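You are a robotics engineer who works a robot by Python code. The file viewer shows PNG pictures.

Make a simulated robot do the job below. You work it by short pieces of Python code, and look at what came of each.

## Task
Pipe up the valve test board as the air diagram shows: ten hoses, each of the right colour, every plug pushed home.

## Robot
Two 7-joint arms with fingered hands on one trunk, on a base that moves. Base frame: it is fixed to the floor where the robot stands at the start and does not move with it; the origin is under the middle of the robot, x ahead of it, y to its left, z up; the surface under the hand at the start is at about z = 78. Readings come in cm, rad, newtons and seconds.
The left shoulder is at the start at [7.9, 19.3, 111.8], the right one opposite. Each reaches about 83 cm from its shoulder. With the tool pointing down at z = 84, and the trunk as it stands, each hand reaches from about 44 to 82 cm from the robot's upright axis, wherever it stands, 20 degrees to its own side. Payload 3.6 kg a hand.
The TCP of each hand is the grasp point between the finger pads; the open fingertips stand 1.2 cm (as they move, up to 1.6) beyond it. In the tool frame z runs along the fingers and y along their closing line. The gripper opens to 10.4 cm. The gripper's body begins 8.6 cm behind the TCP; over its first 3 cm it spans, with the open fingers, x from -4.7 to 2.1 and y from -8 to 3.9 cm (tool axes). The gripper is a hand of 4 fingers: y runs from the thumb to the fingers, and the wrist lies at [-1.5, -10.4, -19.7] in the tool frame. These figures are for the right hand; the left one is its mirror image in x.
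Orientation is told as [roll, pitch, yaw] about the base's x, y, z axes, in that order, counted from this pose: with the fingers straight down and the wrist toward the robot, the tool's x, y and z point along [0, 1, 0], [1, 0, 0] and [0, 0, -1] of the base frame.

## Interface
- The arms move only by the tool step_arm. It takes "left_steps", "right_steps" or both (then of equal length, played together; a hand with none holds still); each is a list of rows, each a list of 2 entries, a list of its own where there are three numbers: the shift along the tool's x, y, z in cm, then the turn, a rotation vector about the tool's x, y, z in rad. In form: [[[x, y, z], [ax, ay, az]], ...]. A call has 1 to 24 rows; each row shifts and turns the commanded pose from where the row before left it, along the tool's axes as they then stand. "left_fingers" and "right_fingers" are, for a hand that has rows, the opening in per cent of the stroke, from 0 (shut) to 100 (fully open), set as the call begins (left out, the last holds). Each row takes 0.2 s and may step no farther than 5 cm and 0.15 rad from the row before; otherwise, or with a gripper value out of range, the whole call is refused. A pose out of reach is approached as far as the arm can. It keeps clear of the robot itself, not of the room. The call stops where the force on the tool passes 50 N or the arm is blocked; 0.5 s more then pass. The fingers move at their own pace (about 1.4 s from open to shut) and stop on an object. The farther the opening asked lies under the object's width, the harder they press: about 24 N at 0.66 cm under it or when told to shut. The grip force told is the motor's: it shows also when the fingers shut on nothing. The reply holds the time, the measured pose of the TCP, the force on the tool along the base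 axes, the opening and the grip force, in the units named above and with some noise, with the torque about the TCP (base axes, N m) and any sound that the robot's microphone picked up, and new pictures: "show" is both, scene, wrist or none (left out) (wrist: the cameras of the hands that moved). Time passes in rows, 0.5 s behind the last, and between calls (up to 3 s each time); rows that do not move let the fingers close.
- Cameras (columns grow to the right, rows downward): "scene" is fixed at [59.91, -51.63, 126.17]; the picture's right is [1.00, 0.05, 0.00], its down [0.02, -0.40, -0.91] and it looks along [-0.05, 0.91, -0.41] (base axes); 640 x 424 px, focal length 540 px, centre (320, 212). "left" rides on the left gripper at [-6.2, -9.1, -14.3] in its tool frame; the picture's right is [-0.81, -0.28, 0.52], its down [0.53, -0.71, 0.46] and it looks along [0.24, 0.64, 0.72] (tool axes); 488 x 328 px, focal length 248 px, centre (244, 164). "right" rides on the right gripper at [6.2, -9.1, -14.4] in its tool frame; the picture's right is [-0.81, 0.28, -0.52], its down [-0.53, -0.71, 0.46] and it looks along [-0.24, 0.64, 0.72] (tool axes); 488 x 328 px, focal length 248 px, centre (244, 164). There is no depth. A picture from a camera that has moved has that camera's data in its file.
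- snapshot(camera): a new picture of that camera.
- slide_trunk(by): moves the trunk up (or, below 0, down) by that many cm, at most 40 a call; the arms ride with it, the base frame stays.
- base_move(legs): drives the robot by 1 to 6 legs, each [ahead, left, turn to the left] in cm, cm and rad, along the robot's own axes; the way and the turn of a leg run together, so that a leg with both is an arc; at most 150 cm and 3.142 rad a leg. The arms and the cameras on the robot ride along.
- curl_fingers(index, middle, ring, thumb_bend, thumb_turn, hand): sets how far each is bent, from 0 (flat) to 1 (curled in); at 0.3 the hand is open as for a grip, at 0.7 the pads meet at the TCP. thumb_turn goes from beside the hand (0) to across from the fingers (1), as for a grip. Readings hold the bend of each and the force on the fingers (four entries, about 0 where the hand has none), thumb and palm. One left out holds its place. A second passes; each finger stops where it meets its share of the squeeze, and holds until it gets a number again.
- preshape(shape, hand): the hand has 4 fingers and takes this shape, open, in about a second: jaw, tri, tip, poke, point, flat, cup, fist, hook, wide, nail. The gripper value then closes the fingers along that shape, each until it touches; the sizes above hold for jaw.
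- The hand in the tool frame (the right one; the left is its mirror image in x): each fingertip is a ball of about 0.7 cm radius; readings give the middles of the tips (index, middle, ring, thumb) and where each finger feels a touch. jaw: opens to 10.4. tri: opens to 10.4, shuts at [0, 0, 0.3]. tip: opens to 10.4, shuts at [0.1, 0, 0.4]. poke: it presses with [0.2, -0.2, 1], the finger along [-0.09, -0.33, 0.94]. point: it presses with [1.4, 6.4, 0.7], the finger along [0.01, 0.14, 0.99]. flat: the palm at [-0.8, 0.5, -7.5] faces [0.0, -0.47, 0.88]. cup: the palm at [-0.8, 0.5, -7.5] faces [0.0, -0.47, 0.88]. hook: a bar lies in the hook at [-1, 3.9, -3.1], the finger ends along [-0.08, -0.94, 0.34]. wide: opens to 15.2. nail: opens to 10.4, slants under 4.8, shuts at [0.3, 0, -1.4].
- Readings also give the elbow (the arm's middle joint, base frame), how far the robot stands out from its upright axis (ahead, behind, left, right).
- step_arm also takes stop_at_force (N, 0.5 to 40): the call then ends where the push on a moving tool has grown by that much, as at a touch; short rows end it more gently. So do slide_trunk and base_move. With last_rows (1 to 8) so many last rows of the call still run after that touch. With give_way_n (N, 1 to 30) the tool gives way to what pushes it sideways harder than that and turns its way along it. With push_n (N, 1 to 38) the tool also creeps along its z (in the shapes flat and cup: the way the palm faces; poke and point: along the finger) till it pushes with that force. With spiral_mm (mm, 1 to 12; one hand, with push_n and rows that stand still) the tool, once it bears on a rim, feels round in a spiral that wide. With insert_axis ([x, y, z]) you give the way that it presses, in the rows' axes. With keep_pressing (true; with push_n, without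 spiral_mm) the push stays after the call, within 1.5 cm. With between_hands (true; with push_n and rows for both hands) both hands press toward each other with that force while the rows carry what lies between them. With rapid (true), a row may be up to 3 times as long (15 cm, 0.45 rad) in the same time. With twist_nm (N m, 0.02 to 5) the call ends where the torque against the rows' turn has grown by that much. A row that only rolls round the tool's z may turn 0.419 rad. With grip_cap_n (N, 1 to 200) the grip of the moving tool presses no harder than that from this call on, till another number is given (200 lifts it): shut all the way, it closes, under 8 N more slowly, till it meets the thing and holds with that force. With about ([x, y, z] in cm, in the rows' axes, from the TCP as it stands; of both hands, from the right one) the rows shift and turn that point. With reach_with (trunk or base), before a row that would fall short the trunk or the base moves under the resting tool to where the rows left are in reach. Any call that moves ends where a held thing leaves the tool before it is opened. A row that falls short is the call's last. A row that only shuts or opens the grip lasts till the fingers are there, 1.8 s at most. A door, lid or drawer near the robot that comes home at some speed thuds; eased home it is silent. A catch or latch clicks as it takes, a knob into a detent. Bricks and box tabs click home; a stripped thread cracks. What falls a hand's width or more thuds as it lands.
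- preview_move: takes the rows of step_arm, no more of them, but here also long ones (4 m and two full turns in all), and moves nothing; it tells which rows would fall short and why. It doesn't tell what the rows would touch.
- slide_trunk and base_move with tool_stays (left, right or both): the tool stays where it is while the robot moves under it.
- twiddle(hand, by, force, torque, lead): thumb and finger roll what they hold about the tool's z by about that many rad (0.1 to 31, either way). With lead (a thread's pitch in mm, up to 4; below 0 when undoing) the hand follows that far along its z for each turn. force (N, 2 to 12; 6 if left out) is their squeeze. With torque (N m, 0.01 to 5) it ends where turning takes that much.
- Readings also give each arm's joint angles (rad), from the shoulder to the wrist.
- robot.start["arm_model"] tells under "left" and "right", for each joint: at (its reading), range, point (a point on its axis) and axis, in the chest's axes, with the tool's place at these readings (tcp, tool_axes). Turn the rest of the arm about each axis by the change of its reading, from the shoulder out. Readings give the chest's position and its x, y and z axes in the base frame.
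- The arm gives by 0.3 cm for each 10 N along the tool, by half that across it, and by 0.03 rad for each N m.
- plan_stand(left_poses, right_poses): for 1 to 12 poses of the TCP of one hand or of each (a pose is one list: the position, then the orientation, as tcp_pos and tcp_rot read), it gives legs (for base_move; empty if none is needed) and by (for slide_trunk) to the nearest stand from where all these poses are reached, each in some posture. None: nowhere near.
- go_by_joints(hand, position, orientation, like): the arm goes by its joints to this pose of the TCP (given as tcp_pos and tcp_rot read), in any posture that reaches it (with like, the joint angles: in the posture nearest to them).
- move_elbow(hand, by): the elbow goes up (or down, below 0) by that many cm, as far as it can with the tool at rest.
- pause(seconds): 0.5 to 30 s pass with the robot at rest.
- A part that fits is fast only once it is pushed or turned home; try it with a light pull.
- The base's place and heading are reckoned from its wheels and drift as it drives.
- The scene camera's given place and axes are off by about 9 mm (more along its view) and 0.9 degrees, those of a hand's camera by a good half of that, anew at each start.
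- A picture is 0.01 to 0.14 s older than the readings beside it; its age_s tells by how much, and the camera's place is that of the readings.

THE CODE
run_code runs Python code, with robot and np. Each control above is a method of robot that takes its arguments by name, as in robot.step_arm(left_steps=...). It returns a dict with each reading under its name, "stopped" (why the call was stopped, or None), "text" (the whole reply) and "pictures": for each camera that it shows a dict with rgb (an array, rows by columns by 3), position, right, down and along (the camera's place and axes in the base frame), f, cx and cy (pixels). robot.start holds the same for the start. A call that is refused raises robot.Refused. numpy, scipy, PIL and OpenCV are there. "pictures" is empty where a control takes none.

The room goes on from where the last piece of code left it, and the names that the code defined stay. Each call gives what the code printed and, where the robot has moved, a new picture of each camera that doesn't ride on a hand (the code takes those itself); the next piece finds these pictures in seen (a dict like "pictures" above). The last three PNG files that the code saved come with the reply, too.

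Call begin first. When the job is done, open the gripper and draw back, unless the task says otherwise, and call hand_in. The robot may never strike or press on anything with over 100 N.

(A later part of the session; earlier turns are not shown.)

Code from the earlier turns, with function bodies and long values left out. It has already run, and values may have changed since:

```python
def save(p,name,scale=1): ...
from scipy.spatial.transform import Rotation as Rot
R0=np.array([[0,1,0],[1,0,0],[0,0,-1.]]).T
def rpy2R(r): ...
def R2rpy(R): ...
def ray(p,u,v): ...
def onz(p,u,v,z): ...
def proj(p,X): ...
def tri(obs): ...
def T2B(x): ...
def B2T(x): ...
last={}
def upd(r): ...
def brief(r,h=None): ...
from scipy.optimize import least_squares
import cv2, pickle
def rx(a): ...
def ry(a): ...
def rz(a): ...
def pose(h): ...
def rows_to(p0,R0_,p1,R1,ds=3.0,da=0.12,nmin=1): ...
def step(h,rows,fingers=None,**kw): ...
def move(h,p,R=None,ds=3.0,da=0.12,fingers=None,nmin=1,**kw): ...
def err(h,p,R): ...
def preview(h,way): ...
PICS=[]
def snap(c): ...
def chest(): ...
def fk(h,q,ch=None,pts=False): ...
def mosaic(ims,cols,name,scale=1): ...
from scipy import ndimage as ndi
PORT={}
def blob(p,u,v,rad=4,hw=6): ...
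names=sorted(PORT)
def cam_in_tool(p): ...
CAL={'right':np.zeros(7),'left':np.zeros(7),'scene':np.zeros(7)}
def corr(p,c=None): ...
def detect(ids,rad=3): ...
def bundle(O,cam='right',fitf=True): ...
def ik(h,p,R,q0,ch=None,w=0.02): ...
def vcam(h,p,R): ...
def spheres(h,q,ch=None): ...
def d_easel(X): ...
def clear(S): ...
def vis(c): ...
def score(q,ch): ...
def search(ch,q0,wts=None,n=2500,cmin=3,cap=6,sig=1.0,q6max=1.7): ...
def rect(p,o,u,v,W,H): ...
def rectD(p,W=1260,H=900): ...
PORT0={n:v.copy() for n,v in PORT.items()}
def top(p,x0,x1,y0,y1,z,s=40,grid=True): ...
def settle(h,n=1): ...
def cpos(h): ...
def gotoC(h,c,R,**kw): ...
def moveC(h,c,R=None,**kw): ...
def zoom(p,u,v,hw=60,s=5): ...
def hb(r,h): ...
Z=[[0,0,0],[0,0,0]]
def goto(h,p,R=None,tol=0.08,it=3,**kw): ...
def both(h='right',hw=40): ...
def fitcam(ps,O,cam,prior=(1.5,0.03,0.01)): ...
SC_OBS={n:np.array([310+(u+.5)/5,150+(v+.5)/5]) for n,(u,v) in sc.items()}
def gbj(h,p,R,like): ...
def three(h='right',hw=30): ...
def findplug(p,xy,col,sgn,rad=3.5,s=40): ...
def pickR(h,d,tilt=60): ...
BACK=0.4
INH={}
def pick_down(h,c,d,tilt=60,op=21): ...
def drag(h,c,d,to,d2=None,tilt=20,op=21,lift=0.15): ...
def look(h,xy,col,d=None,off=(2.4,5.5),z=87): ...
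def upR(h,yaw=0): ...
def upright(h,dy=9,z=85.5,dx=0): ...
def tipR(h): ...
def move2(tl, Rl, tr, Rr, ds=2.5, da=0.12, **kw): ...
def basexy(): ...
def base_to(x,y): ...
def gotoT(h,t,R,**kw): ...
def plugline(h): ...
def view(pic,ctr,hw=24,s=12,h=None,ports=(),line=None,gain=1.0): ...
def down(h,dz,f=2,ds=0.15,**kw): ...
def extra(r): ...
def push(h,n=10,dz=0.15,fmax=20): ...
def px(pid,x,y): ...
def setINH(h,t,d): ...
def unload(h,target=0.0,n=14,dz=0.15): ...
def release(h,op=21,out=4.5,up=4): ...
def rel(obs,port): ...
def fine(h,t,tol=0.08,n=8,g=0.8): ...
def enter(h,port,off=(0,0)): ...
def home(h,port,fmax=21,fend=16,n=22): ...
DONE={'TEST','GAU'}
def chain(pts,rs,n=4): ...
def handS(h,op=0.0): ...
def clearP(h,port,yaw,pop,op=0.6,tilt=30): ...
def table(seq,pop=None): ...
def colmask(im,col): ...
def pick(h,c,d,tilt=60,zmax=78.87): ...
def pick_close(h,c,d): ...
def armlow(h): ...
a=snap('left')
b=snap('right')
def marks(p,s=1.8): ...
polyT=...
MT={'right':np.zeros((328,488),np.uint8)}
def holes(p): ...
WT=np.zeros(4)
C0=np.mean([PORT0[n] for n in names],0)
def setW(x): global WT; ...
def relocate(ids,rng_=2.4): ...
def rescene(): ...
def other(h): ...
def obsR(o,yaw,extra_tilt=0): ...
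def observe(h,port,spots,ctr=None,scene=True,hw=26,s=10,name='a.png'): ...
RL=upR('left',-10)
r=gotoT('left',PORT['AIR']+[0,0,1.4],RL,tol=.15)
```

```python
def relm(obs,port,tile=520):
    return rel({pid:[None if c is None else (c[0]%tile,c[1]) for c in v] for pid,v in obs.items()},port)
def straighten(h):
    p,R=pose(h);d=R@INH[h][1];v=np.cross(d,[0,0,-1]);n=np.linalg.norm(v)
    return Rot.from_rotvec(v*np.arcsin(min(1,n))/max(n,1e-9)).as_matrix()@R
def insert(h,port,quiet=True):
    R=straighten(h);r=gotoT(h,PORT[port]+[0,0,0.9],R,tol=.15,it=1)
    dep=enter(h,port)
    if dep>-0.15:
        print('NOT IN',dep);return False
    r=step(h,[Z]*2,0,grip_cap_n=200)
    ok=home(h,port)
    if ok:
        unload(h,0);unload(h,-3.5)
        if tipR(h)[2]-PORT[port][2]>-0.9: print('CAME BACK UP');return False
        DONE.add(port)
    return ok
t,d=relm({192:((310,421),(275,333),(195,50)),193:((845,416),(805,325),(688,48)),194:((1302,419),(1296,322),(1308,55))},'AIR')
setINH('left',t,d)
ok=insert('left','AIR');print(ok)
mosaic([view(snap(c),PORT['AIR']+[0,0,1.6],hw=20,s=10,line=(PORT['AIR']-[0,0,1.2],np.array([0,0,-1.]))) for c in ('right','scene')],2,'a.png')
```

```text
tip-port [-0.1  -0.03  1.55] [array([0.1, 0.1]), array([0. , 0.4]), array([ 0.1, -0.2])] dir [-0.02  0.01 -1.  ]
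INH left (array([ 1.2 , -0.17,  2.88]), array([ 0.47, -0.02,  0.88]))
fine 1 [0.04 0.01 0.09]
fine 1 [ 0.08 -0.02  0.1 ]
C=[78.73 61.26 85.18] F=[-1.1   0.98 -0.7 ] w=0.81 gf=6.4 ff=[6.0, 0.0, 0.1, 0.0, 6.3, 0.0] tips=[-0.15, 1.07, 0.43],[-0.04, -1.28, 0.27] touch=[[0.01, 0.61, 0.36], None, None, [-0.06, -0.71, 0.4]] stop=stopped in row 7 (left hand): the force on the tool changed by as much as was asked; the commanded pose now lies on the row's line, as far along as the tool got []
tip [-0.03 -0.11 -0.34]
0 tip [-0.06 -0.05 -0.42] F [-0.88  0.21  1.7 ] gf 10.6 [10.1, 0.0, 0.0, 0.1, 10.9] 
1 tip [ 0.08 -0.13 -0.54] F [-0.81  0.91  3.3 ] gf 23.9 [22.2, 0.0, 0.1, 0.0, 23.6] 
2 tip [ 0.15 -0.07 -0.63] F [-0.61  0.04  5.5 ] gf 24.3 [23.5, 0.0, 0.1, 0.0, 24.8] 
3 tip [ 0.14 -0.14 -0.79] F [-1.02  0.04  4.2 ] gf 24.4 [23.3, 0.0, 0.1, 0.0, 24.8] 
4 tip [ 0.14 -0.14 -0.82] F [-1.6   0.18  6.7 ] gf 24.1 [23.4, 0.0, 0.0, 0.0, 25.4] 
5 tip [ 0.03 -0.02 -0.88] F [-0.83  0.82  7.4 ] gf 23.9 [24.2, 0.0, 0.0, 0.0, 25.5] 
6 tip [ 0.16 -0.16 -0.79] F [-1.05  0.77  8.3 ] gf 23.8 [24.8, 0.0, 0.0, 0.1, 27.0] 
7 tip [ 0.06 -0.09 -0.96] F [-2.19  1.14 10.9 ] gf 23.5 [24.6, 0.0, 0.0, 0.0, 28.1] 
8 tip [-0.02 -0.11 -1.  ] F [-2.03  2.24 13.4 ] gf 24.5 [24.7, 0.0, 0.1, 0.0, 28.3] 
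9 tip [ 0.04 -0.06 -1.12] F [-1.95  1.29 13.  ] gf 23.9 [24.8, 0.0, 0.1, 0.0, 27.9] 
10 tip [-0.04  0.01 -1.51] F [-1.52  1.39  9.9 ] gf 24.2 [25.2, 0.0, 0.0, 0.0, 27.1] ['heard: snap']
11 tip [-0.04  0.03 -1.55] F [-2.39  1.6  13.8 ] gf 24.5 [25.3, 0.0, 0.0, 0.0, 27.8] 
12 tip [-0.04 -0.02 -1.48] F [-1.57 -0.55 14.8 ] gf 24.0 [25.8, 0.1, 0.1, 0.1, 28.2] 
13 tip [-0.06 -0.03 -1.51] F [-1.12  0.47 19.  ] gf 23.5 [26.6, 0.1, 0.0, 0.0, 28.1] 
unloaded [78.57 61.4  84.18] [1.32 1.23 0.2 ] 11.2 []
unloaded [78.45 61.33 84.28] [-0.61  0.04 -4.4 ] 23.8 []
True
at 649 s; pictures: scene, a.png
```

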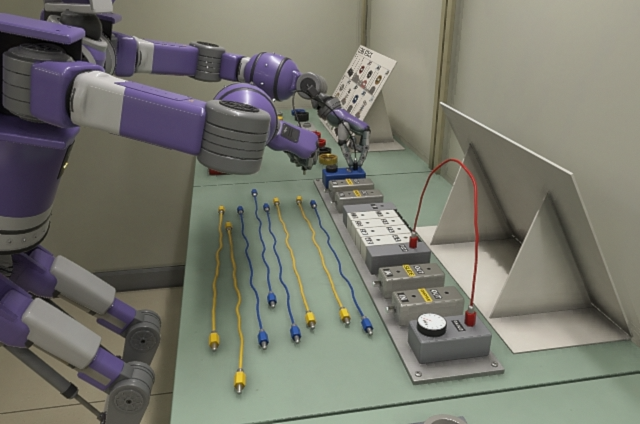

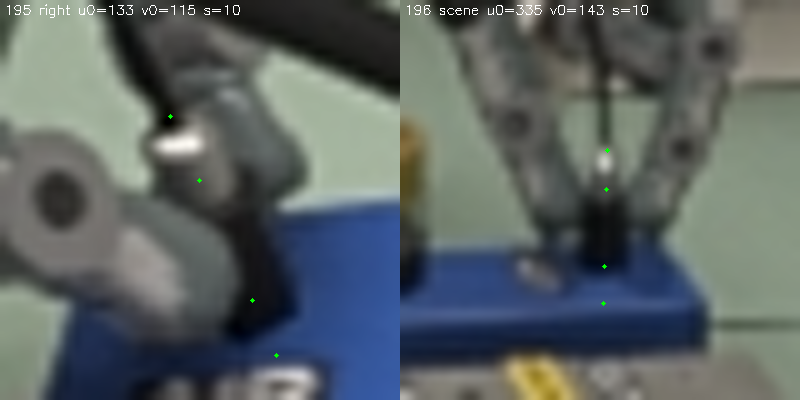

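```python
release('left')
r=moveC('left',[68,66,91],rx(-30)@R0)
RR=upR('right',0)
r=moveC('right',[70,36,89],RR);r=moveC('right',PORT['P']+[0,-1,6],RR)
r=gotoT('right',PORT['P']+[0,0,1.4],RR,tol=.15);hb(r,'right')
ims=observe('right','P',[(-7,14,90,10,0),(-14,10,88,-20,10)])
```

```text
C=[79.07 65.97 88.37] F=[ 0.39  0.32 -0.7 ] w=2.49 gf=0.0 ff=[0.0, 0.0, 0.0, 0.1, 0.0, 0.0] tips=[-0.05, 1.75, 0.47],[-0.06, -1.86, 0.29] touch=None stop=None []
C=[78.72 37.73 87.02] F=[-0.15  0.24 -0.2 ] w=0.92 gf=5.5 ff=[4.4, 0.0, 0.1, 0.1, 4.4, 0.0] tips=[0.11, 0.97, 0.45],[0.02, -1.36, 0.35] touch=[[-0.05, 0.55, 0.45], None, None, [0.07, -0.83, 0.25]] stop=None []
tile 520 pred [-0.02  0.09  1.41]
at 665 s; pictures: scene, a.png
```

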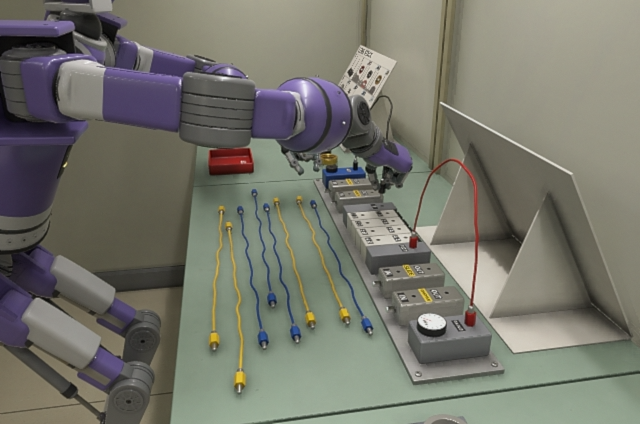

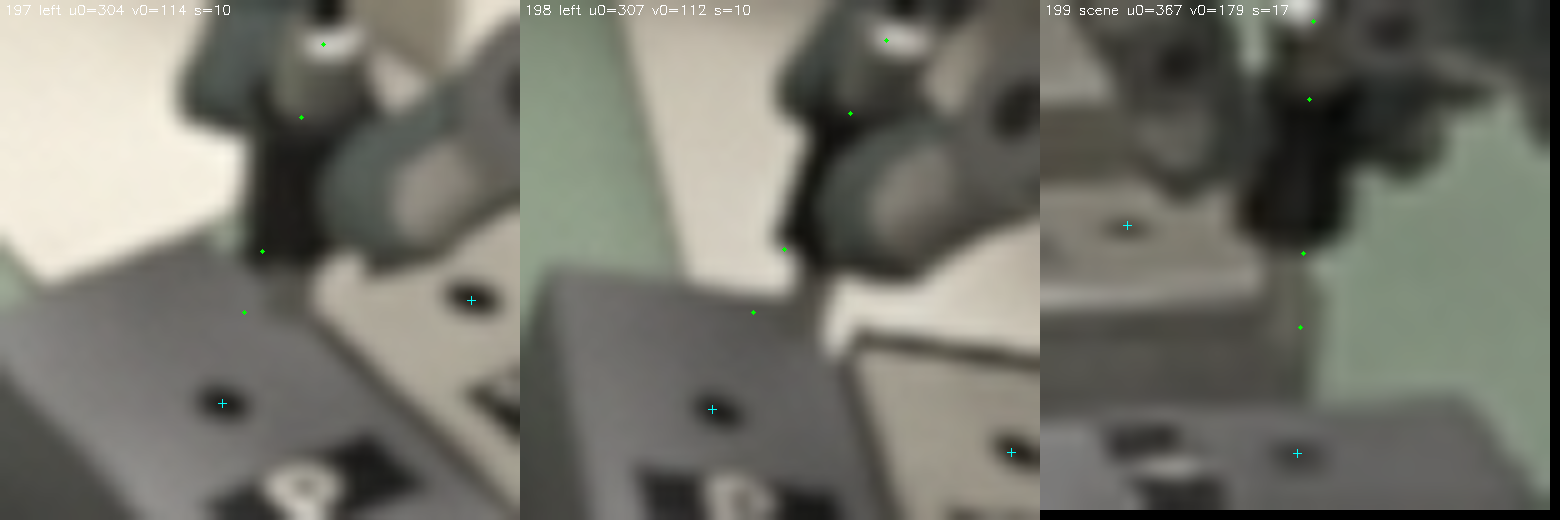

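```python
t,d=relm({197:((222,404),(283,300),(330,30)),198:((716,411),(803,305),(908,28)),199:((1298,455),(1288,325),(1297,0))},'P')
setINH('right',t,d)
r=gotoT('right',PORT['P']+[0,0,2.6],straighten('right'),tol=.15);hb(r,'right')
ims=observe('right','P',[(-14,10,88,-20,10),(-7,14,89,10,5)],hw=30,s=9)
```

```text
tip-port [-0.24 -0.27  1.9 ] [array([ 0.4, -0.3]), array([-0.5,  0.7]), array([ 0.2, -0.3])] dir [-0.01 -0.09 -1.  ]
INH right (array([-1.37, -0.22,  2.54]), array([-0.53, -0.02,  0.85]))
C=[79.02 37.74 87.89] F=[-0.34 -0.12  1.  ] w=0.97 gf=5.3 ff=[4.2, 0.0, 0.1, 0.0, 4.1, 0.1] tips=[0.11, 0.87, 0.37],[0.05, -1.46, 0.24] touch=[[0.02, 0.38, 0.37], None, None, [0.05, -0.85, 0.3]] stop=None []
tile 540 pred [ 0.08 -0.02  2.61]
at 669 s; pictures: scene, a.png
```

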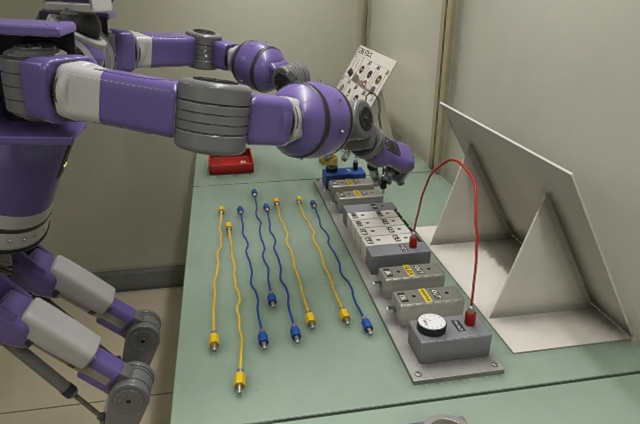

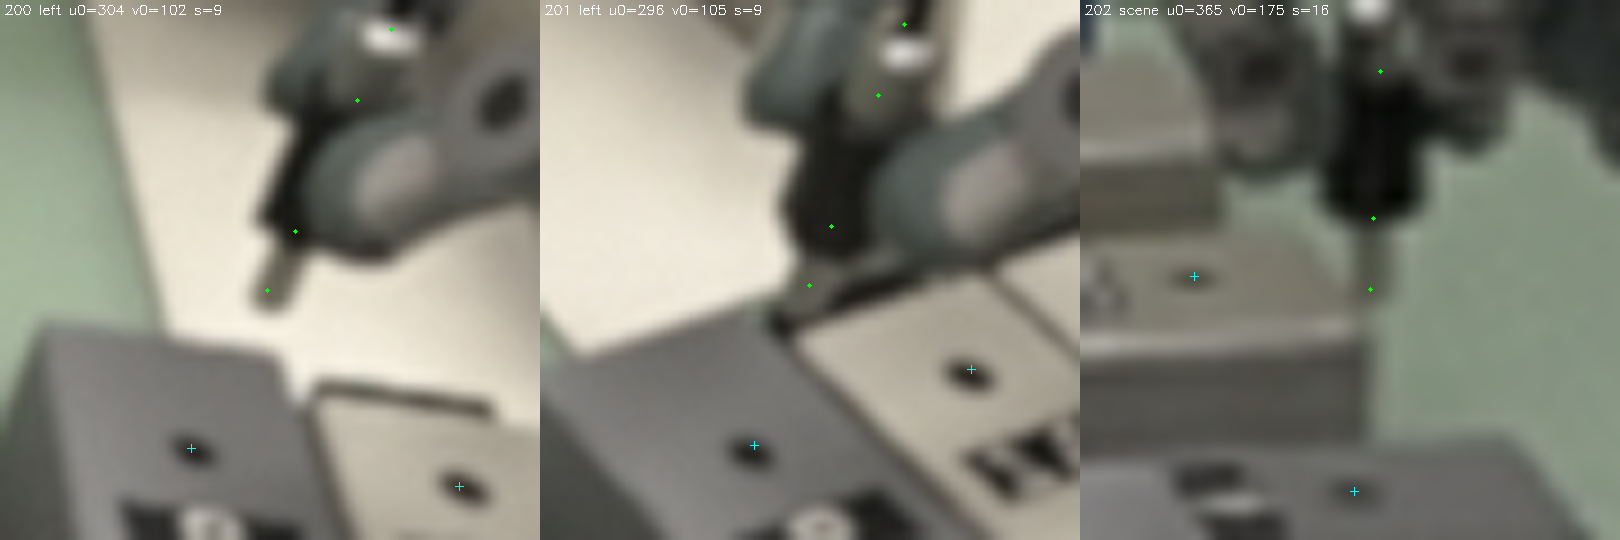

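```python
t,d=relm({200:((194,451),(271,295),(395,25)),201:((751,453),(808,293),(910,35)),202:((1355,493),(1372,290),(1368,0))},'P',540)
setINH('right',t,d)
def seatview(port,cams,name='a.png'):
    mosaic([view(snap(c),PORT[port]+[0,0,1.6],hw=20,s=9,line=(PORT[port]-[0,0,1.2],np.array([0,0,-1.]))) for c in cams],len(cams),name)
ok=insert('right','P');print(ok)
if ok: release('right')
seatview('P',('left','scene'))
```

```text
tip-port [ 0.07 -0.04  2.82] [array([ 0.1, -0.4]), array([-0. ,  0.1]), array([-0.1,  0.1])] dir [ 0.05 -0.04 -1.  ]
INH right (array([-1.4 , -0.22,  2.53]), array([-0.56,  0.03,  0.83]))
fine 2 [-0.05 -0.06  0.16]
fine 1 [-0.02  0.05 -0.15]
C=[78.99 37.78 84.99] F=[ 0.04  0.61 -0.1 ] w=0.87 gf=5.7 ff=[5.3, 0.1, 0.0, 0.0, 5.4, 0.0] tips=[0.04, 0.9, 0.37],[-0.06, -1.53, 0.28] touch=[[0.16, 0.37, 0.38], None, None, [0.15, -0.87, 0.35]] stop=stopped in row 7 (right hand): the force on the tool changed by as much as was asked; the commanded pose now lies on the row's line, as far along as the tool got []
tip [-0.05  0.09 -0.33]
0 tip [ 0.01  0.17 -0.43] F [-0.39 -0.32  1.5 ] gf 11.1 [10.3, 0.0, 0.1, 0.0, 10.9] 
1 tip [-0.02 -0.1  -0.47] F [-0.    0.41  1.4 ] gf 23.9 [22.1, 0.0, 0.0, 0.0, 21.9] 
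2 tip [-0.02 -0.08 -0.52] F [ 0.51 -0.43  3.4 ] gf 24.1 [24.0, 0.0, 0.0, 0.0, 23.4] 
3 tip [ 0.08  0.11 -0.75] F [-0.35 -1.05  5.3 ] gf 24.2 [23.0, 0.1, 0.1, 0.1, 23.8] 
4 tip [ 0.09  0.11 -0.77] F [-1.26 -0.11  8.5 ] gf 24.2 [22.7, 0.0, 0.0, 0.0, 24.9] 
5 tip [ 0.11  0.11 -0.79] F [-2.26 -2.13  9.2 ] gf 24.1 [22.7, 0.0, 0.0, 0.0, 25.4] 
6 tip [ 0.02  0.12 -0.9 ] F [-0.06 -1.12  9.9 ] gf 24.0 [23.4, 0.0, 0.0, 0.0, 24.7] 
7 tip [ 0.09  0.08 -1.08] F [-1.32 -1.64 11.4 ] gf 24.0 [24.7, 0.1, 0.0, 0.1, 25.9] 
8 tip [ 0.07  0.05 -1.13] F [-0.42  0.41 11.7 ] gf 24.6 [25.3, 0.0, 0.0, 0.0, 25.8] 
9 tip [ 0.02  0.09 -1.37] F [-0.9   0.11  8.6 ] gf 24.3 [25.1, 0.1, 0.0, 0.1, 25.3] ['heard: snap']
10 tip [ 0.06  0.02 -1.53] F [-2.22 -1.52 13.8 ] gf 23.5 [23.0, 0.0, 0.0, 0.1, 25.7] 
11 tip [ 0.05 -0.03 -1.54] F [-1.69 -1.03 13.8 ] gf 24.3 [23.4, 0.1, 0.0, 0.1, 24.9] 
12 tip [ 0.05 -0.01 -1.57] F [-0.88 -1.95 16.9 ] gf 23.9 [23.8, 0.1, 0.0, 0.0, 25.9] 
unloaded [78.88 37.64 83.94] [-0.94  2.08  0.7 ] 24.0 []
unloaded [78.89 37.68 83.97] [ 2.56  3.81 -4.4 ] 23.9 []
True
C=[78.87 33.21 88.15] F=[ 0.11 -1.67 -0.1 ] w=2.1 gf=0.0 ff=[0.1, 0.0, 0.1, 0.0, 0.1, 0.1] tips=[0.08, 1.78, 0.43],[-0.02, -1.88, 0.28] touch=None stop=None []
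at 696 s; pictures: scene, a.png
```

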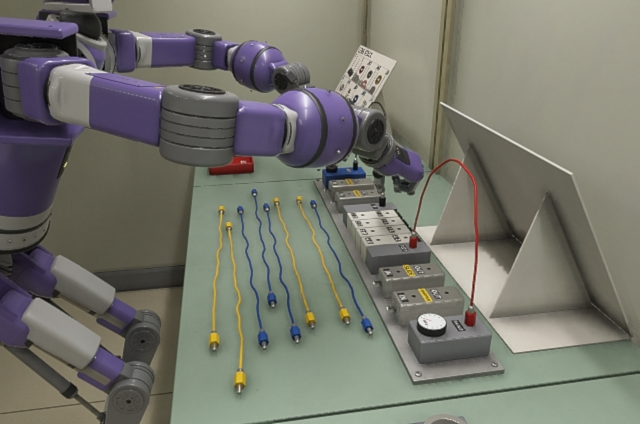

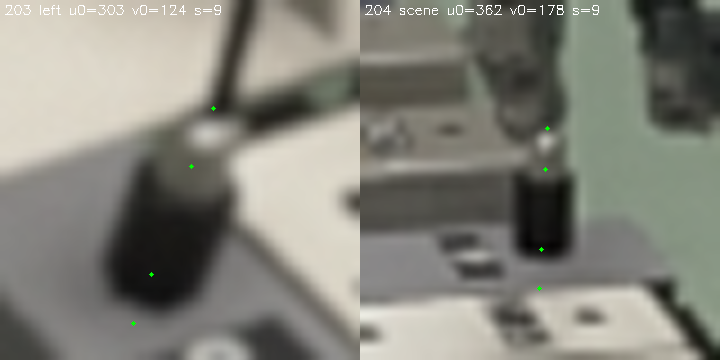

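```python
def Wd(xy): return (rz(WT[3])@(np.r_[xy,C0[2]]-C0)+C0+WT[:3])[:2]
r=moveC('right',[66,30,92],rx(20)@R0)
r=move2([60,62,93],R0,[60,20,93],R0)
base_to(2,36)
cR_,dR_,im1=look('right',Wd([52.7,10.5]),'blue')
cL_,dL_,im2=look('left',Wd([53,59.1]),'blue')
mosaic([im1,im2],2,'a.png',1.2)
```

```text
base [ 2.32 35.54] 0.48017020119208653 None
right blue [53.13 11.97] [-0.01 -1.  ]
left blue [53.01 59.97] [-0.01  1.  ]
at 708 s; pictures: scene, a.png
```

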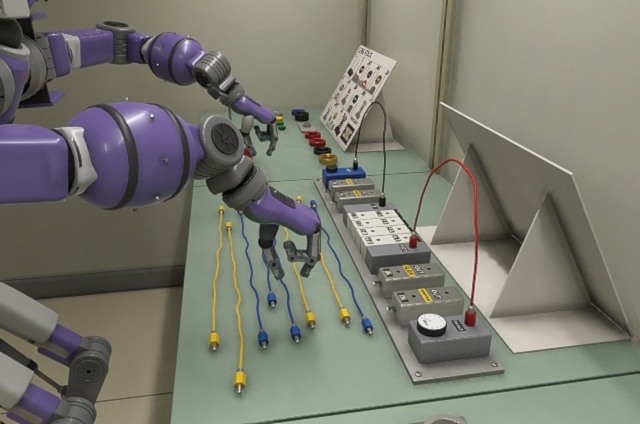

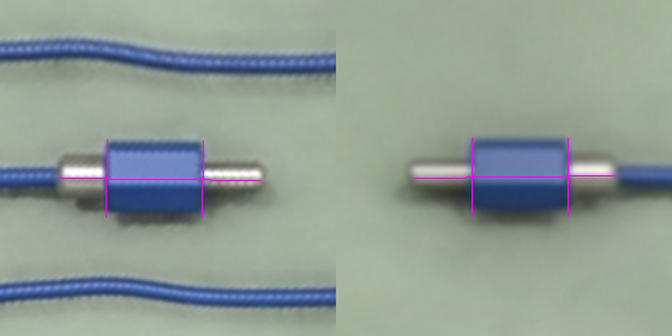

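```python
def pick(h,c,d,tilt=61,zmax=78.87,op=21):
    r=pick_down(h,c,d,tilt,op);g=np.asarray(c)-BACK*np.asarray(d)
    if cpos(h)[2]>zmax: 
        mosaic(both(h),2,'a.png');raise RuntimeError('fingers did not reach the bench')
    for k in range(3):
        e=np.r_[g-cpos(h)[:2],0]
        if abs(e[:2]@d)<0.13 and np.linalg.norm(e)<0.25: break
        p,R=pose(h);r=step(h,rows_to(p,R,p+e,R)+[Z])
    r=pick_close(h,c,d)
    t=r.get(h+'_touch')
    if not t or t[0] is None or t[3] is None or t[0][1]-t[3][1]<1.05:
        mosaic(both(h),2,'a.png');raise RuntimeError('poor grip')
    return both(h)[:1]
def hb(r,h):
    ex=[e for e in extra(r) if not e.startswith('stopped')]
    print(f"{h[0]} C={cpos(h)} F={B2T(r[h+'_force'])} gf={r[h+'_grasp_force']} tips={r[h+'_fingertips'][0]},{r[h+'_fingertips'][3]} touch={r.get(h+'_touch')}",(r['stopped'] or '')[:70],ex if ex else '')
ims=pick('right',cR_,dR_,op=19)
upright('right',dy=7)
r=settle('left');cL_,dL_,im2=findplug(snap('left'),cL_,'blue',1);print(cL_,dL_)
ims+=[cv2.resize(im2,(400,400))]
ims+=pick('left',cL_,dL_,tilt=60)
mosaic(ims,3,'a.png',0.8)
```

```text
arm low 89.57058670368404 [2.068, 0.489, -2.089, 1.92, 0.553, -1.991, 1.168]
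STOPPED stopped in row 12 (right hand): the force on the tool changed by as much as was asked; the commanded pose now lies on the row's line, as far along as the tool got
r C=[53.15 12.15 78.82] F=[-0.35  1.11  1.4 ] gf=0.1 tips=[0.07, 1.75, 0.35],[-0.13, -1.82, 0.41] touch=None stopped in row 12 (right hand): the force on the tool changed by as mu 
target [53.14 12.37]
r C=[53.22 12.29 78.8 ] F=[-0.1   0.44  1.  ] gf=2.9 tips=[0.18, 1.05, 0.45],[0.02, -1.48, 0.37] touch=[[0.13, 0.69, 0.51], None, None, [0.1, -0.9, 0.5]]  
r C=[53.29 12.4  79.49] F=[-0.1   0.02  0.3 ] gf=2.9 tips=[0.18, 1.05, 0.45],[0.02, -1.48, 0.37] touch=[[0.11, 0.6, 0.4], None, None, [0.15, -0.85, 0.41]]  
r C=[53.3  12.4  79.48] F=[ 0.14  1.   -0.4 ] gf=5.3 tips=[0.18, 1.05, 0.45],[0.0, -1.44, 0.29] touch=[[-0.01, 0.59, 0.43], None, None, [0.18, -0.89, 0.42]]  
r C=[53.34 19.43 85.55] F=[ 0.87  0.2  -1.2 ] gf=5.4 tips=[0.18, 1.05, 0.45],[0.0, -1.44, 0.29] touch=[[-0.03, 0.6, 0.39], None, None, [0.02, -0.8, 0.46]]  
[53.01 61.13] [0.02 1.  ]
arm low 89.58409907560585 [2.08, 0.543, -2.086, 1.969, 0.497, -1.957, 1.134]
STOPPED stopped in row 11 (left hand): the force on the tool changed by as much as was asked; the commanded pose now lies on the row's line, as far along as the tool got
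l C=[52.98 60.76 78.76] F=[-0.44 -0.1   2.4 ] gf=10.8 tips=[-0.08, 1.15, 0.25],[0.03, -1.31, 0.19] touch=[[-0.01, 0.79, 0.26], None, None, [-0.26, -0.74, 0.3]] stopped in row 11 (left hand): the force on the tool changed by as muc 
target [53.   60.73]
l C=[52.98 60.76 78.8 ] F=[ 0.22 -0.36  3.  ] gf=6.5 tips=[-0.11, 1.22, 0.37],[0.03, -1.31, 0.19] touch=[[-0.25, 1.12, 0.79], None, None, [-0.2, -0.65, 0.32]]  
l C=[52.99 60.9  79.58] F=[-0.22 -0.05 -1.  ] gf=3.1 tips=[-0.11, 1.22, 0.37],[0.03, -1.31, 0.19] touch=[[-0.04, 0.69, 0.36], None, None, [-0.07, -0.58, 0.31]]  
l C=[53.   60.9  79.56] F=[-0.08  0.95  0.2 ] gf=5.3 tips=[-0.11, 1.22, 0.37],[-0.07, -1.26, 0.21] touch=[[0.01, 0.72, 0.33], None, None, [-0.15, -0.6, 0.33]]
at 744 s; pictures: scene, a.png
```

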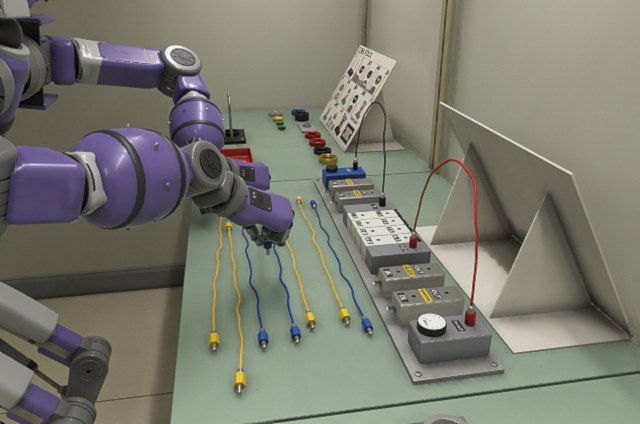

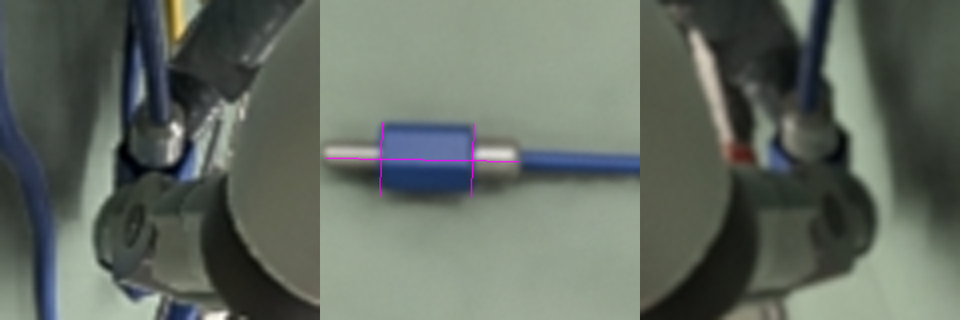

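```python
def carry(bx,by,yl,yr,dyl=8):
    upright('left',dy=dyl,z=87)
    cl,cr=cpos('left'),cpos('right');m=(cl[1]+cr[1])/2;x=min(cl[0],cr[0],58)
    r=move2([x,m+14,94],upR('left'),[x,m-14,94],upR('right'))
    b=basexy()
    if x+bx-b[0]>66: r=move2([66-bx+b[0],m+14,94],None,[66-bx+b[0],m-14,94],None)
    base_to(bx,by)
    r=move2([68,yl,90],upR('left'),[68,yr,90],upR('right'));r=upd(robot.pause(seconds=0.5));hb(r,'left');hb(r,'right')
    a=snap('left');b=snap('right');relocate([a['id'],b['id']]);rescene()
    mosaic([marks(a,1.2),marks(b,1.2)],2,'b.png')
def hover(h,port,yaw=0,ht=2.4,dx=0):
    sg=1 if h=='right' else -1;R=upR(h,sg*yaw);P_=PORT[port]
    r=moveC(h,[min(cpos(h)[0],69),P_[1],P_[2]+ht+3.4],R,ds=2)
    r=moveC(h,P_+[dx,0,ht+3.2],R,ds=1,stop_at_force=5)
    if r['stopped']: hb(r,h);raise RuntimeError('touch')
    r=gotoT(h,P_+[dx,0,ht],R,tol=.15,it=1);hb(r,h)
carry(12,40,54,28)
```

```text
l C=[52.81 52.89 87.  ] F=[-0.05  0.63 -0.3 ] gf=5.9 tips=[-0.11, 1.22, 0.37],[-0.07, -1.26, 0.21] touch=[[-0.02, 0.73, 0.37], None, None, [-0.08, -0.54, 0.24]]  
base [11.94 40.6 ] 0.6520575397313336 None
l C=[68.13 54.16 89.97] F=[ 0.54 -0.33 -0.3 ] gf=5.0 tips=[-0.11, 1.22, 0.37],[0.03, -1.23, 0.32] touch=[[-0.07, 0.66, 0.33], None, None, [-0.06, -0.6, 0.3]]  
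r C=[67.85 27.83 90.06] F=[-0.24 -0.15 -0.5 ] gf=5.4 tips=[0.1, 1.13, 0.33],[0.16, -1.25, 0.24] touch=[[-0.04, 0.58, 0.43], None, None, [0.12, -0.67, 0.37]]  
world shift [ 0.61  1.4  -0.    0.85] score 15.2 17 rms 0.36
at 754 s; pictures: scene, b.png
```

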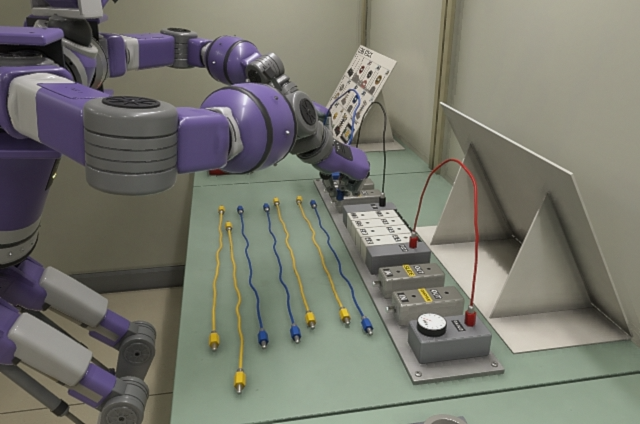

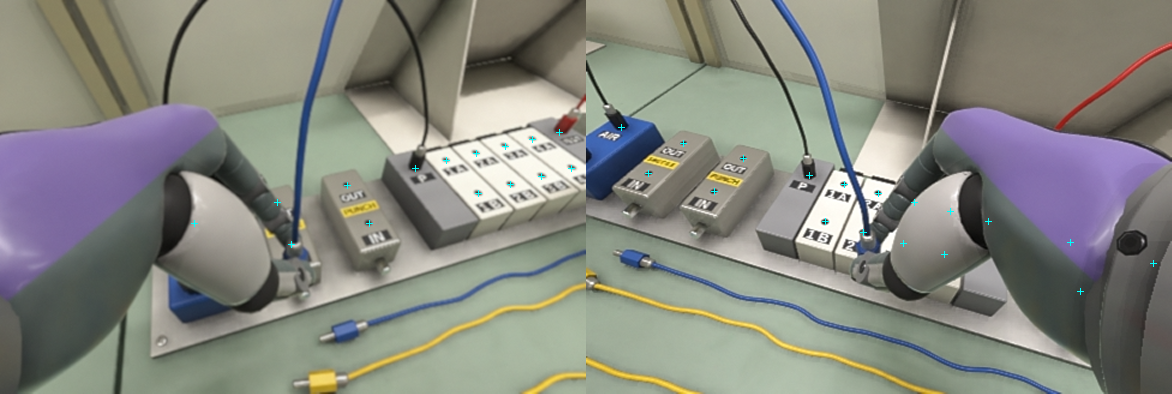

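```python
SP=[(-7,14,89,10,5),(-14,10,88,-20,10)]
hover('left','PUO',yaw=-15)
ims=observe('left','PUO',SP,hw=30,s=9)
```

```text
l C=[78.7  45.74 87.91] F=[ 0.36  0.63 -0.6 ] gf=6.0 tips=[-0.11, 1.12, 0.39],[0.09, -1.22, 0.33] touch=[[-0.06, 0.72, 0.34], None, None, [-0.02, -0.8, 0.35]]  
tile 540 pred [ 0.04 -0.01  2.47]
at 766 s; pictures: scene, a.png
```

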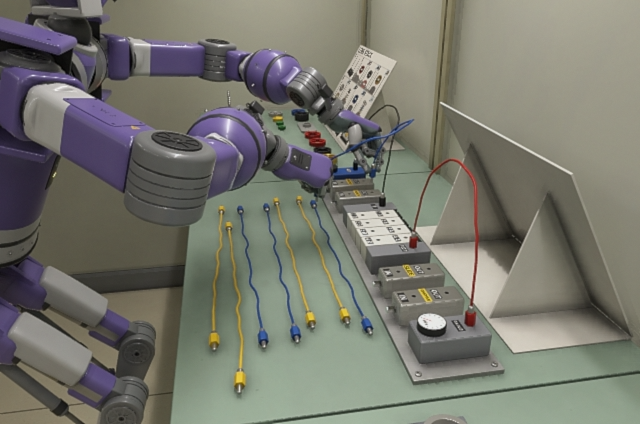

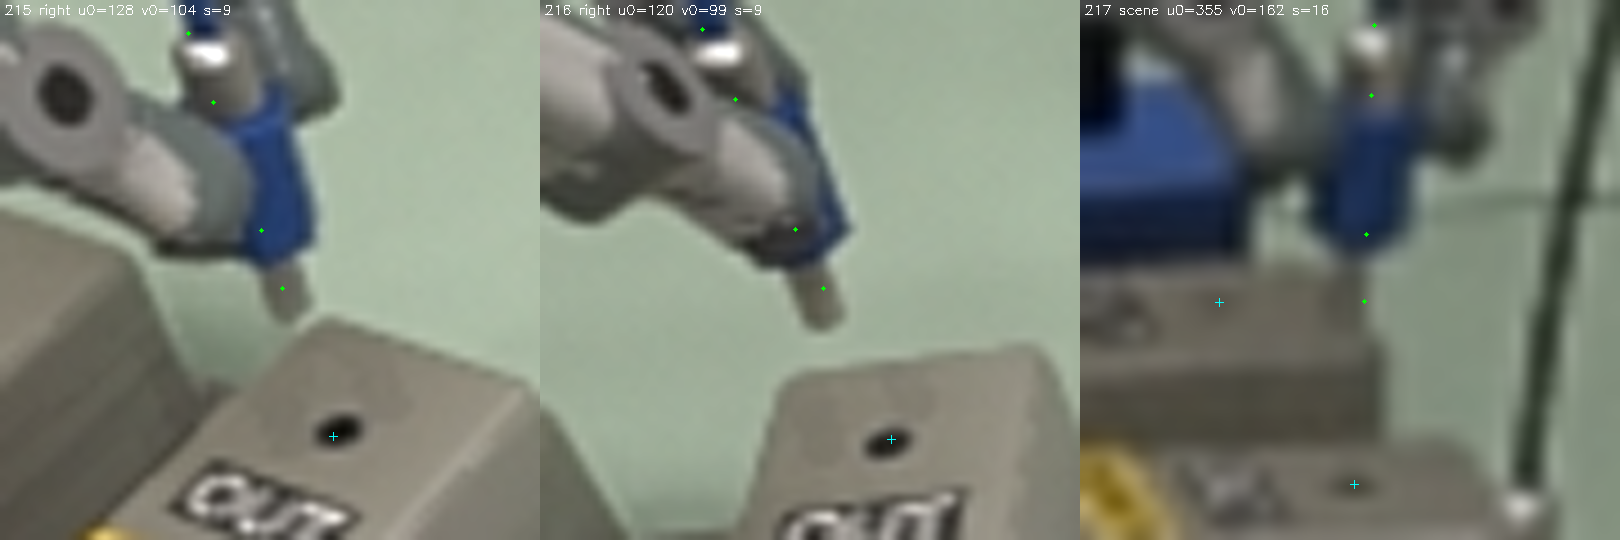

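```python
def home(h,port,fmax=22,fend=16,n=24):
    snapd=False;log=[]
    for k in range(n):
        p,R=pose(h);F=B2T(last[h+'_force']);lat=np.clip(F[:2]*0.02,-.06,.06)*(np.abs(F[:2])>1.5)
        r=step(h,rows_to(p,R,p+[lat[0],lat[1],-0.17],R)+[Z]*2)
        F=B2T(r[h+'_force']);ex=extra(r);log.append(f"{tipR(h)[2]-PORT[port][2]:.2f}:{F[2]:.0f}"+(str(ex) if ex else ''))
        if any('snap' in e or 'click' in e for e in ex): snapd=True
        if F[2]>fmax or (snapd and F[2]>fend) or np.hypot(*F[:2])>10 or r['stopped']: break
        if F[2]>6 and tipR(h)[2]-PORT[port][2]>-0.25 and not snapd: log.append('ON RIM');break
    print(' '.join(log));print('end',tipR(h)-PORT[port],F,r[h+'_finger forces'],r.get(h+'_touch'))
    return snapd
t,d=relm({215:((339,430),(289,303),(204,40)),216:((888,443),(824,311),(712,40)),217:((1354,487),(1347,312),(1370,30))},'PUO',540)
setINH('left',t,d)
ok=insert('left','PUO');print(ok)
if ok:
    release('left',out=3.5,up=3);seatview('PUO',('right','scene'),'b.png')
    r=moveC('left',[68,cpos('left')[1]+1,88.5],ds=1.5,stop_at_force=5)
    r=moveC('left',[66,50,90],rx(-30)@R0)
    hover('right','A1',yaw=0)
    ims=observe('right','A1',SP,hw=30,s=9)
```

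```text
tip-port [-0.22 -0.11  2.59] [array([-0.6, -0.1]), array([ 0.3, -0.2]), array([0. , 0.2])] dir [-0.03  0.02 -1.  ]
INH left (array([ 1.25, -0.29,  2.88]), array([ 0.53, -0.03,  0.85]))
fine 1 [ 0.03 -0.05  0.01]
fine 2 [ 0.08 -0.01  0.06]
l C=[78.89 45.81 85.3 ] F=[-0.78  0.6   0.4 ] gf=6.2 tips=[-0.11, 1.12, 0.39],[-0.01, -1.2, 0.26] touch=[[-0.01, 0.65, 0.32], None, None, [-0.16, -0.7, 0.29]] stopped in row 7 (left hand): the force on the tool changed by as much 
tip [ 0.06 -0.07 -0.26]
-0.36:3 -0.41:3 -0.69:4 -0.74:4 -0.84:6 -1.00:8 -1.04:8 -1.09:9 -1.10:12 -1.55:9['heard: snap'] -1.59:12 -1.51:14 -1.53:16 -1.55:17
end [ 0.02 -0.03 -1.55] [-0.03  0.32 17.4 ] [25.0, 0.1, 0.1, 0.0, 25.3, 0.1] [[-0.1, 0.64, 0.34], None, None, [-0.03, -0.56, 0.18]]
unloaded [78.82 45.88 84.26] [ 0.93 -3.    0.1 ] 23.7 []
unloaded [78.8  45.86 84.29] [-0.16 -0.68 -3.3 ] 24.3 []
True
l C=[77.94 49.33 87.22] F=[ 0.75  0.13 -1.1 ] gf=0.2 tips=[-0.06, 1.82, 0.42],[0.03, -1.83, 0.36] touch=None  
r C=[78.93 33.75 87.73] F=[ 0.32 -0.8   0.5 ] gf=5.5 tips=[0.08, 1.12, 0.58],[0.05, -1.31, 0.32] touch=[[0.01, 0.69, 0.45], None, None, [0.16, -0.7, 0.4]]  
tile 540 pred [0.09 0.04 2.35]
at 813 s; pictures: scene, b.png, a.png
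```

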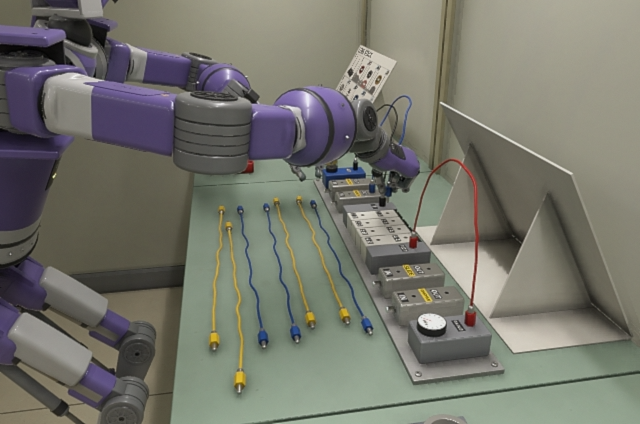

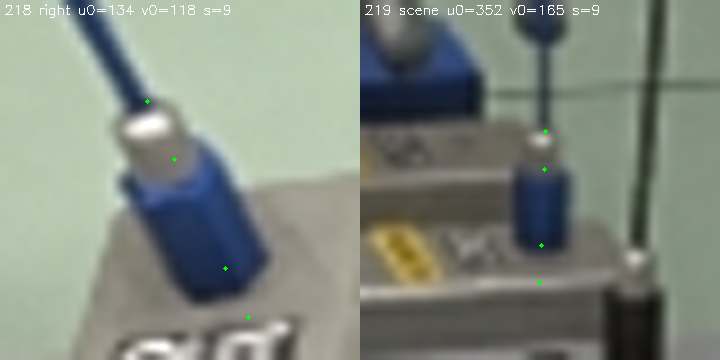

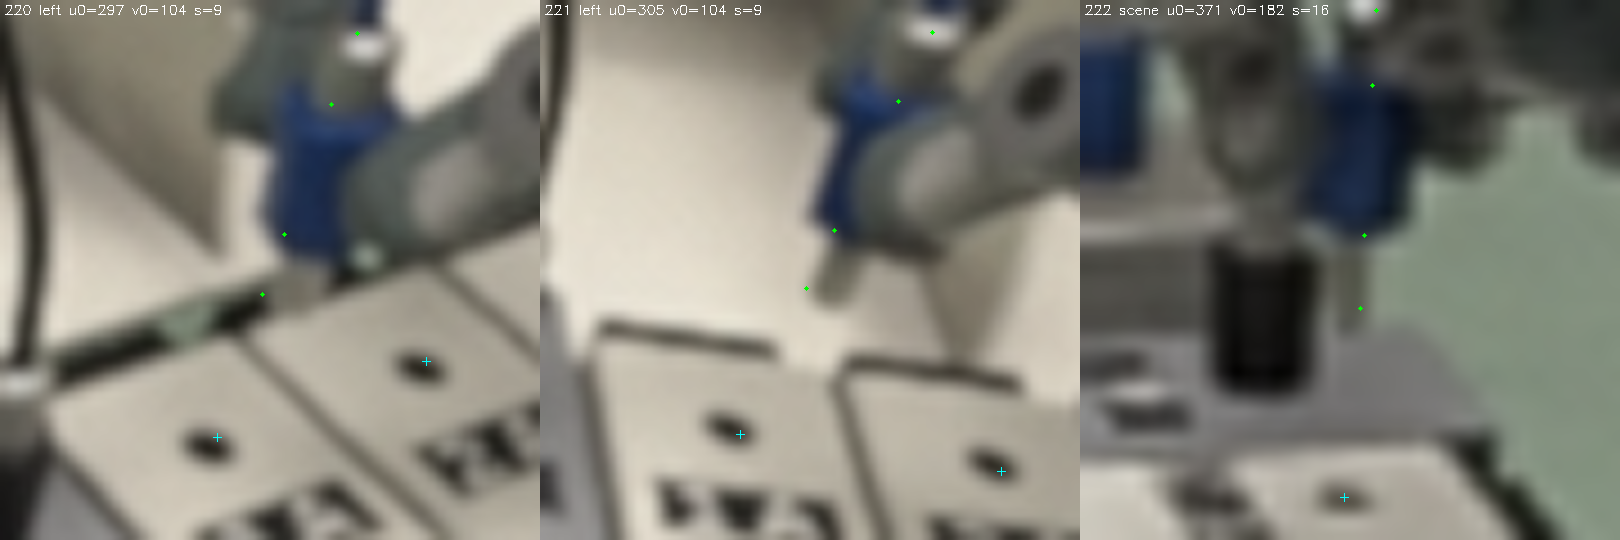

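```python
t,d=relm({220:((208,446),(295,298),(367,33)),221:((730,429),(832,290),(937,20)),222:((1345,499),(1352,322),(1364,0))},'A1',540)
setINH('right',t,d)
ok=insert('right','A1');print(ok)
if ok:
    release('right',out=3.5,up=3.5);seatview('A1',('left','scene'),'b.png')
    r=moveC('right',[67,cpos('right')[1]-1,89],ds=1.5,stop_at_force=5)
    r=move2([60,56,93],R0,[60,14,93],R0)
```

```text
tip-port [-0.13 -0.4   2.64] [array([-0.2, -0. ]), array([0.2, 0.5]), array([ 0.1, -0.2])] dir [-0.02 -0.09 -1.  ]
INH right (array([-1.52, -0.23,  2.48]), array([-0.55, -0.02,  0.83]))
fine 3 [-0.    0.01  0.14]
fine 3 [-0.02 -0.06  0.17]
r C=[79.05 33.85 84.97] F=[-0.02 -0.51  0.5 ] gf=6.8 tips=[0.08, 1.12, 0.58],[0.01, -1.25, 0.33] touch=[[0.03, 0.58, 0.37], None, None, [0.15, -0.72, 0.47]] stopped in row 7 (right hand): the force on the tool changed by as muc 
tip [ 0.02 -0.09 -0.37]
-0.57:2 -0.60:4 -0.66:4 -0.68:6 -0.82:7 -0.84:9 -0.92:11 -1.11:12 -1.08:15 -1.50:10['heard: snap'] -1.52:12 -1.54:14 -1.54:16
end [ 0.07 -0.03 -1.54] [-1.19 -0.23 16.4 ] [26.2, 0.1, 0.0, 0.0, 27.8, 0.1] [[0.07, 0.59, 0.35], None, None, [0.1, -0.66, 0.31]]
unloaded [79.02 33.89 84.01] [-0.87 -0.2   0.7 ] 10.8 []
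unloaded [79.09 33.81 84.09] [ 0.51  2.55 -5.  ] 24.1 []
True
r C=[78.98 30.27 87.38] F=[-0.48 -0.3   0.4 ] gf=0.1 tips=[0.05, 1.8, 0.4],[0.03, -1.9, 0.28] touch=None
at 848 s; pictures: scene, b.png
```

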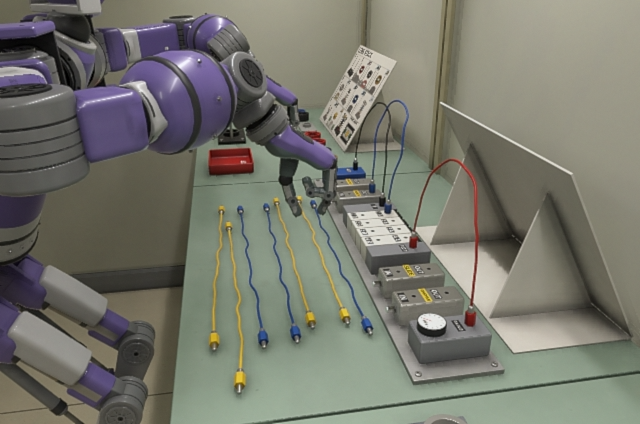

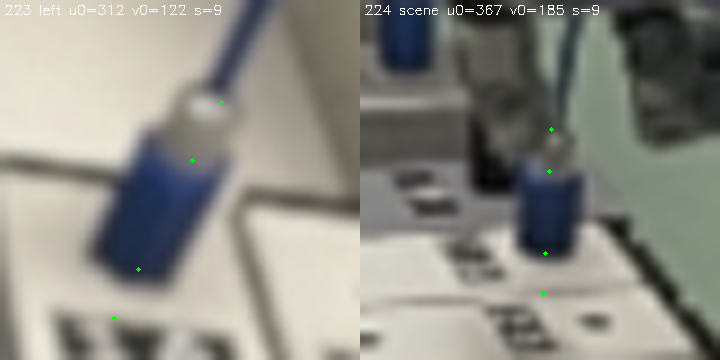

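```python
base_to(0,27)
cR_,dR_,im1=look('right',Wd([50.5,0.9]),'blue')
cL_,dL_,im2=look('left',Wd([49.2,48.9]),'blue')
mosaic([im1,im2],2,'b.png',1.0)
ims=pick('right',cR_,dR_)
upright('right',dy=7)
r=settle('left');cL_,dL_,im2=findplug(snap('left'),cL_,'blue',1);print(cL_,dL_)
ims+=[cv2.resize(im2,(400,400))]
ims+=pick('left',cL_,dL_,tilt=61,op=23)
mosaic(ims,3,'a.png',0.8)
```

```text
base [-0.18 26.84] 0.5374659807051689 None
right blue [51.08  1.68] [-0. -1.]
left blue [49.27 49.89] [-0.04  1.  ]
arm low 89.54285358586449 [2.018, 0.565, -2.009, 1.953, 0.461, -2.018, 1.086]
STOPPED stopped in row 12 (right hand): the force on the tool changed by as much as was asked; the commanded pose now lies on the row's line, as far along as the tool got
r C=[51.07  1.84 78.6 ] F=[0.63 0.05 0.9 ] gf=0.1 tips=[0.05, 1.8, 0.4],[-0.06, -1.91, 0.32] touch=[[0.44, 1.89, 0.9], None, None, [0.43, -2.15, 1.02]] stopped in row 12 (right hand): the force on the tool changed by as mu 
target [51.08  2.08]
r C=[51.07  2.12 78.79] F=[ 0.03 -0.73  1.3 ] gf=3.1 tips=[0.12, 1.17, 0.4],[-0.03, -1.48, 0.28] touch=[[0.25, 0.84, 0.62], None, None, [0.16, -0.87, 0.41]]  
r C=[50.94  2.11 79.7 ] F=[-0.34 -0.12  0.2 ] gf=3.2 tips=[0.12, 1.17, 0.4],[-0.03, -1.48, 0.28] touch=[[-0.03, 0.57, 0.42], None, None, [0.12, -0.92, 0.36]]  
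r C=[50.94  2.1  79.7 ] F=[-0.61  0.04 -0.3 ] gf=5.4 tips=[0.11, 1.12, 0.42],[-0.07, -1.42, 0.26] touch=[[-0.08, 0.66, 0.41], None, None, [0.25, -0.92, 0.35]]  
r C=[51.05  9.08 85.33] F=[0.05 0.19 0.3 ] gf=5.0 tips=[0.04, 1.17, 0.47],[-0.01, -1.27, 0.33] touch=[[0.04, 0.77, 0.43], None, None, [0.22, -0.85, 0.42]]  
[49.38 51.02] [-0.04  1.  ]
arm low 89.40776175524161 [2.086, 0.461, -2.122, 1.939, 0.599, -2.016, 1.218]
STOPPED stopped in row 11 (left hand): the force on the tool changed by as much as was asked; the commanded pose now lies on the row's line, as far along as the tool got
l C=[49.56 50.57 78.74] F=[ 0.54 -0.33  1.1 ] gf=0.0 tips=[-0.03, 2.01, 0.34],[0.15, -2.07, 0.31] touch=[None, None, None, [-0.35, -2.28, 1.1]] stopped in row 11 (left hand): the force on the tool changed by as muc 
target [49.4  50.62]
l C=[49.58 50.52 78.79] F=[1.57 0.96 2.1 ] gf=7.4 tips=[-0.17, 1.09, 0.37],[-0.09, -1.58, 0.3] touch=[[-0.18, 0.89, 0.64], None, None, [-0.16, -0.92, 0.38]]  
l C=[49.44 50.65 79.44] F=[ 0.83 -0.4   0.3 ] gf=2.7 tips=[-0.09, 1.0, 0.35],[-0.09, -1.58, 0.3] touch=[[-0.14, 0.47, 0.44], None, None, [-0.22, -0.94, 0.41]]  
l C=[49.45 50.67 79.45] F=[-0.05 -0.19 -0.6 ] gf=5.8 tips=[-0.09, 1.0, 0.35],[-0.09, -1.58, 0.3] touch=[[0.04, 0.53, 0.38], None, None, [-0.19, -1.02, 0.37]]
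at 892 s; pictures: scene, b.png, a.png
```

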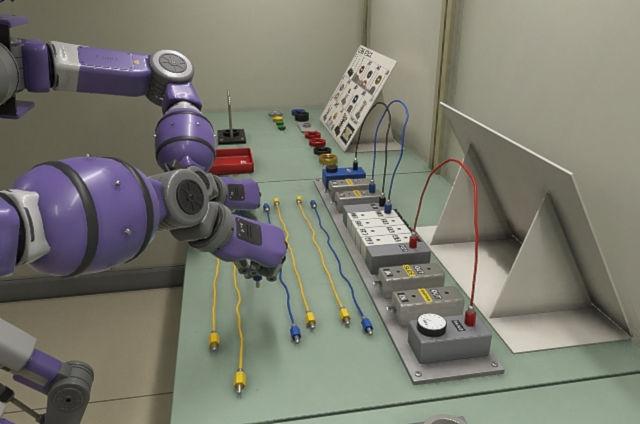

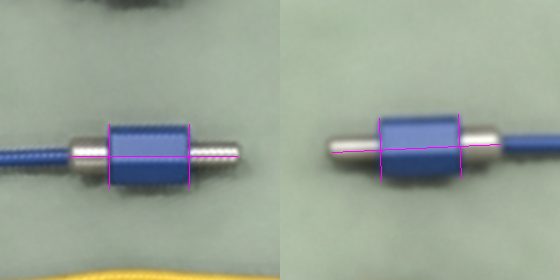

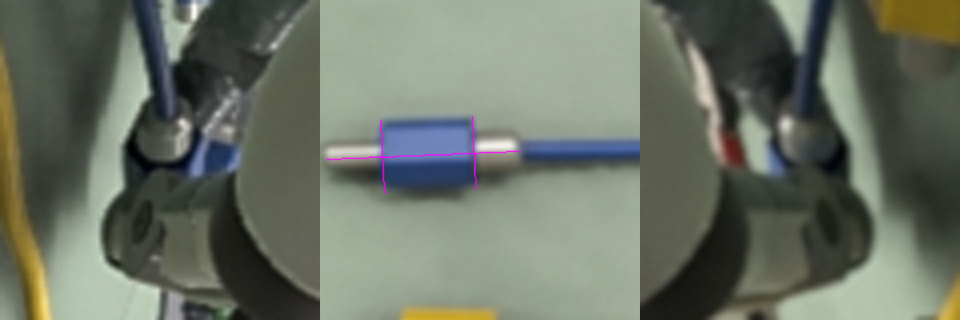

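```python
carry(12,20,32,4)
hover('right','SLO',yaw=-25)
ims=observe('right','SLO',SP,hw=30,s=9)
```

```text
l C=[49.51 42.5  86.82] F=[-0.34 -0.12  0.  ] gf=5.3 tips=[-0.09, 1.0, 0.35],[-0.09, -1.58, 0.3] touch=[[0.04, 0.47, 0.3], None, None, [-0.2, -0.9, 0.44]]  
base [12.21 20.09] 0.7666490987574984 None
l C=[68.03 31.92 90.  ] F=[-0.56  0.24 -0.2 ] gf=5.3 tips=[-0.02, 0.98, 0.55],[0.09, -1.4, 0.26] touch=[[0.15, 0.62, 0.44], None, None, [-0.11, -0.84, 0.39]]  
r C=[67.91  4.1  90.  ] F=[-0.44  0.31 -0.7 ] gf=5.2 tips=[0.05, 1.06, 0.38],[0.05, -1.38, 0.3] touch=[[-0.03, 0.6, 0.38], None, None, [0.14, -0.85, 0.42]]  
world shift [ 0.69  1.1  -0.04  0.97] score 12.5 16 rms 0.51
r C=[79.23 10.26 87.82] F=[-0.07  0.12 -0.7 ] gf=5.1 tips=[0.09, 1.0, 0.41],[0.0, -1.32, 0.37] touch=[[0.05, 0.51, 0.3], None, None, [0.08, -0.77, 0.36]]  
tile 540 pred [-0.01 -0.06  2.44]
at 912 s; pictures: scene, b.png, a.png
```

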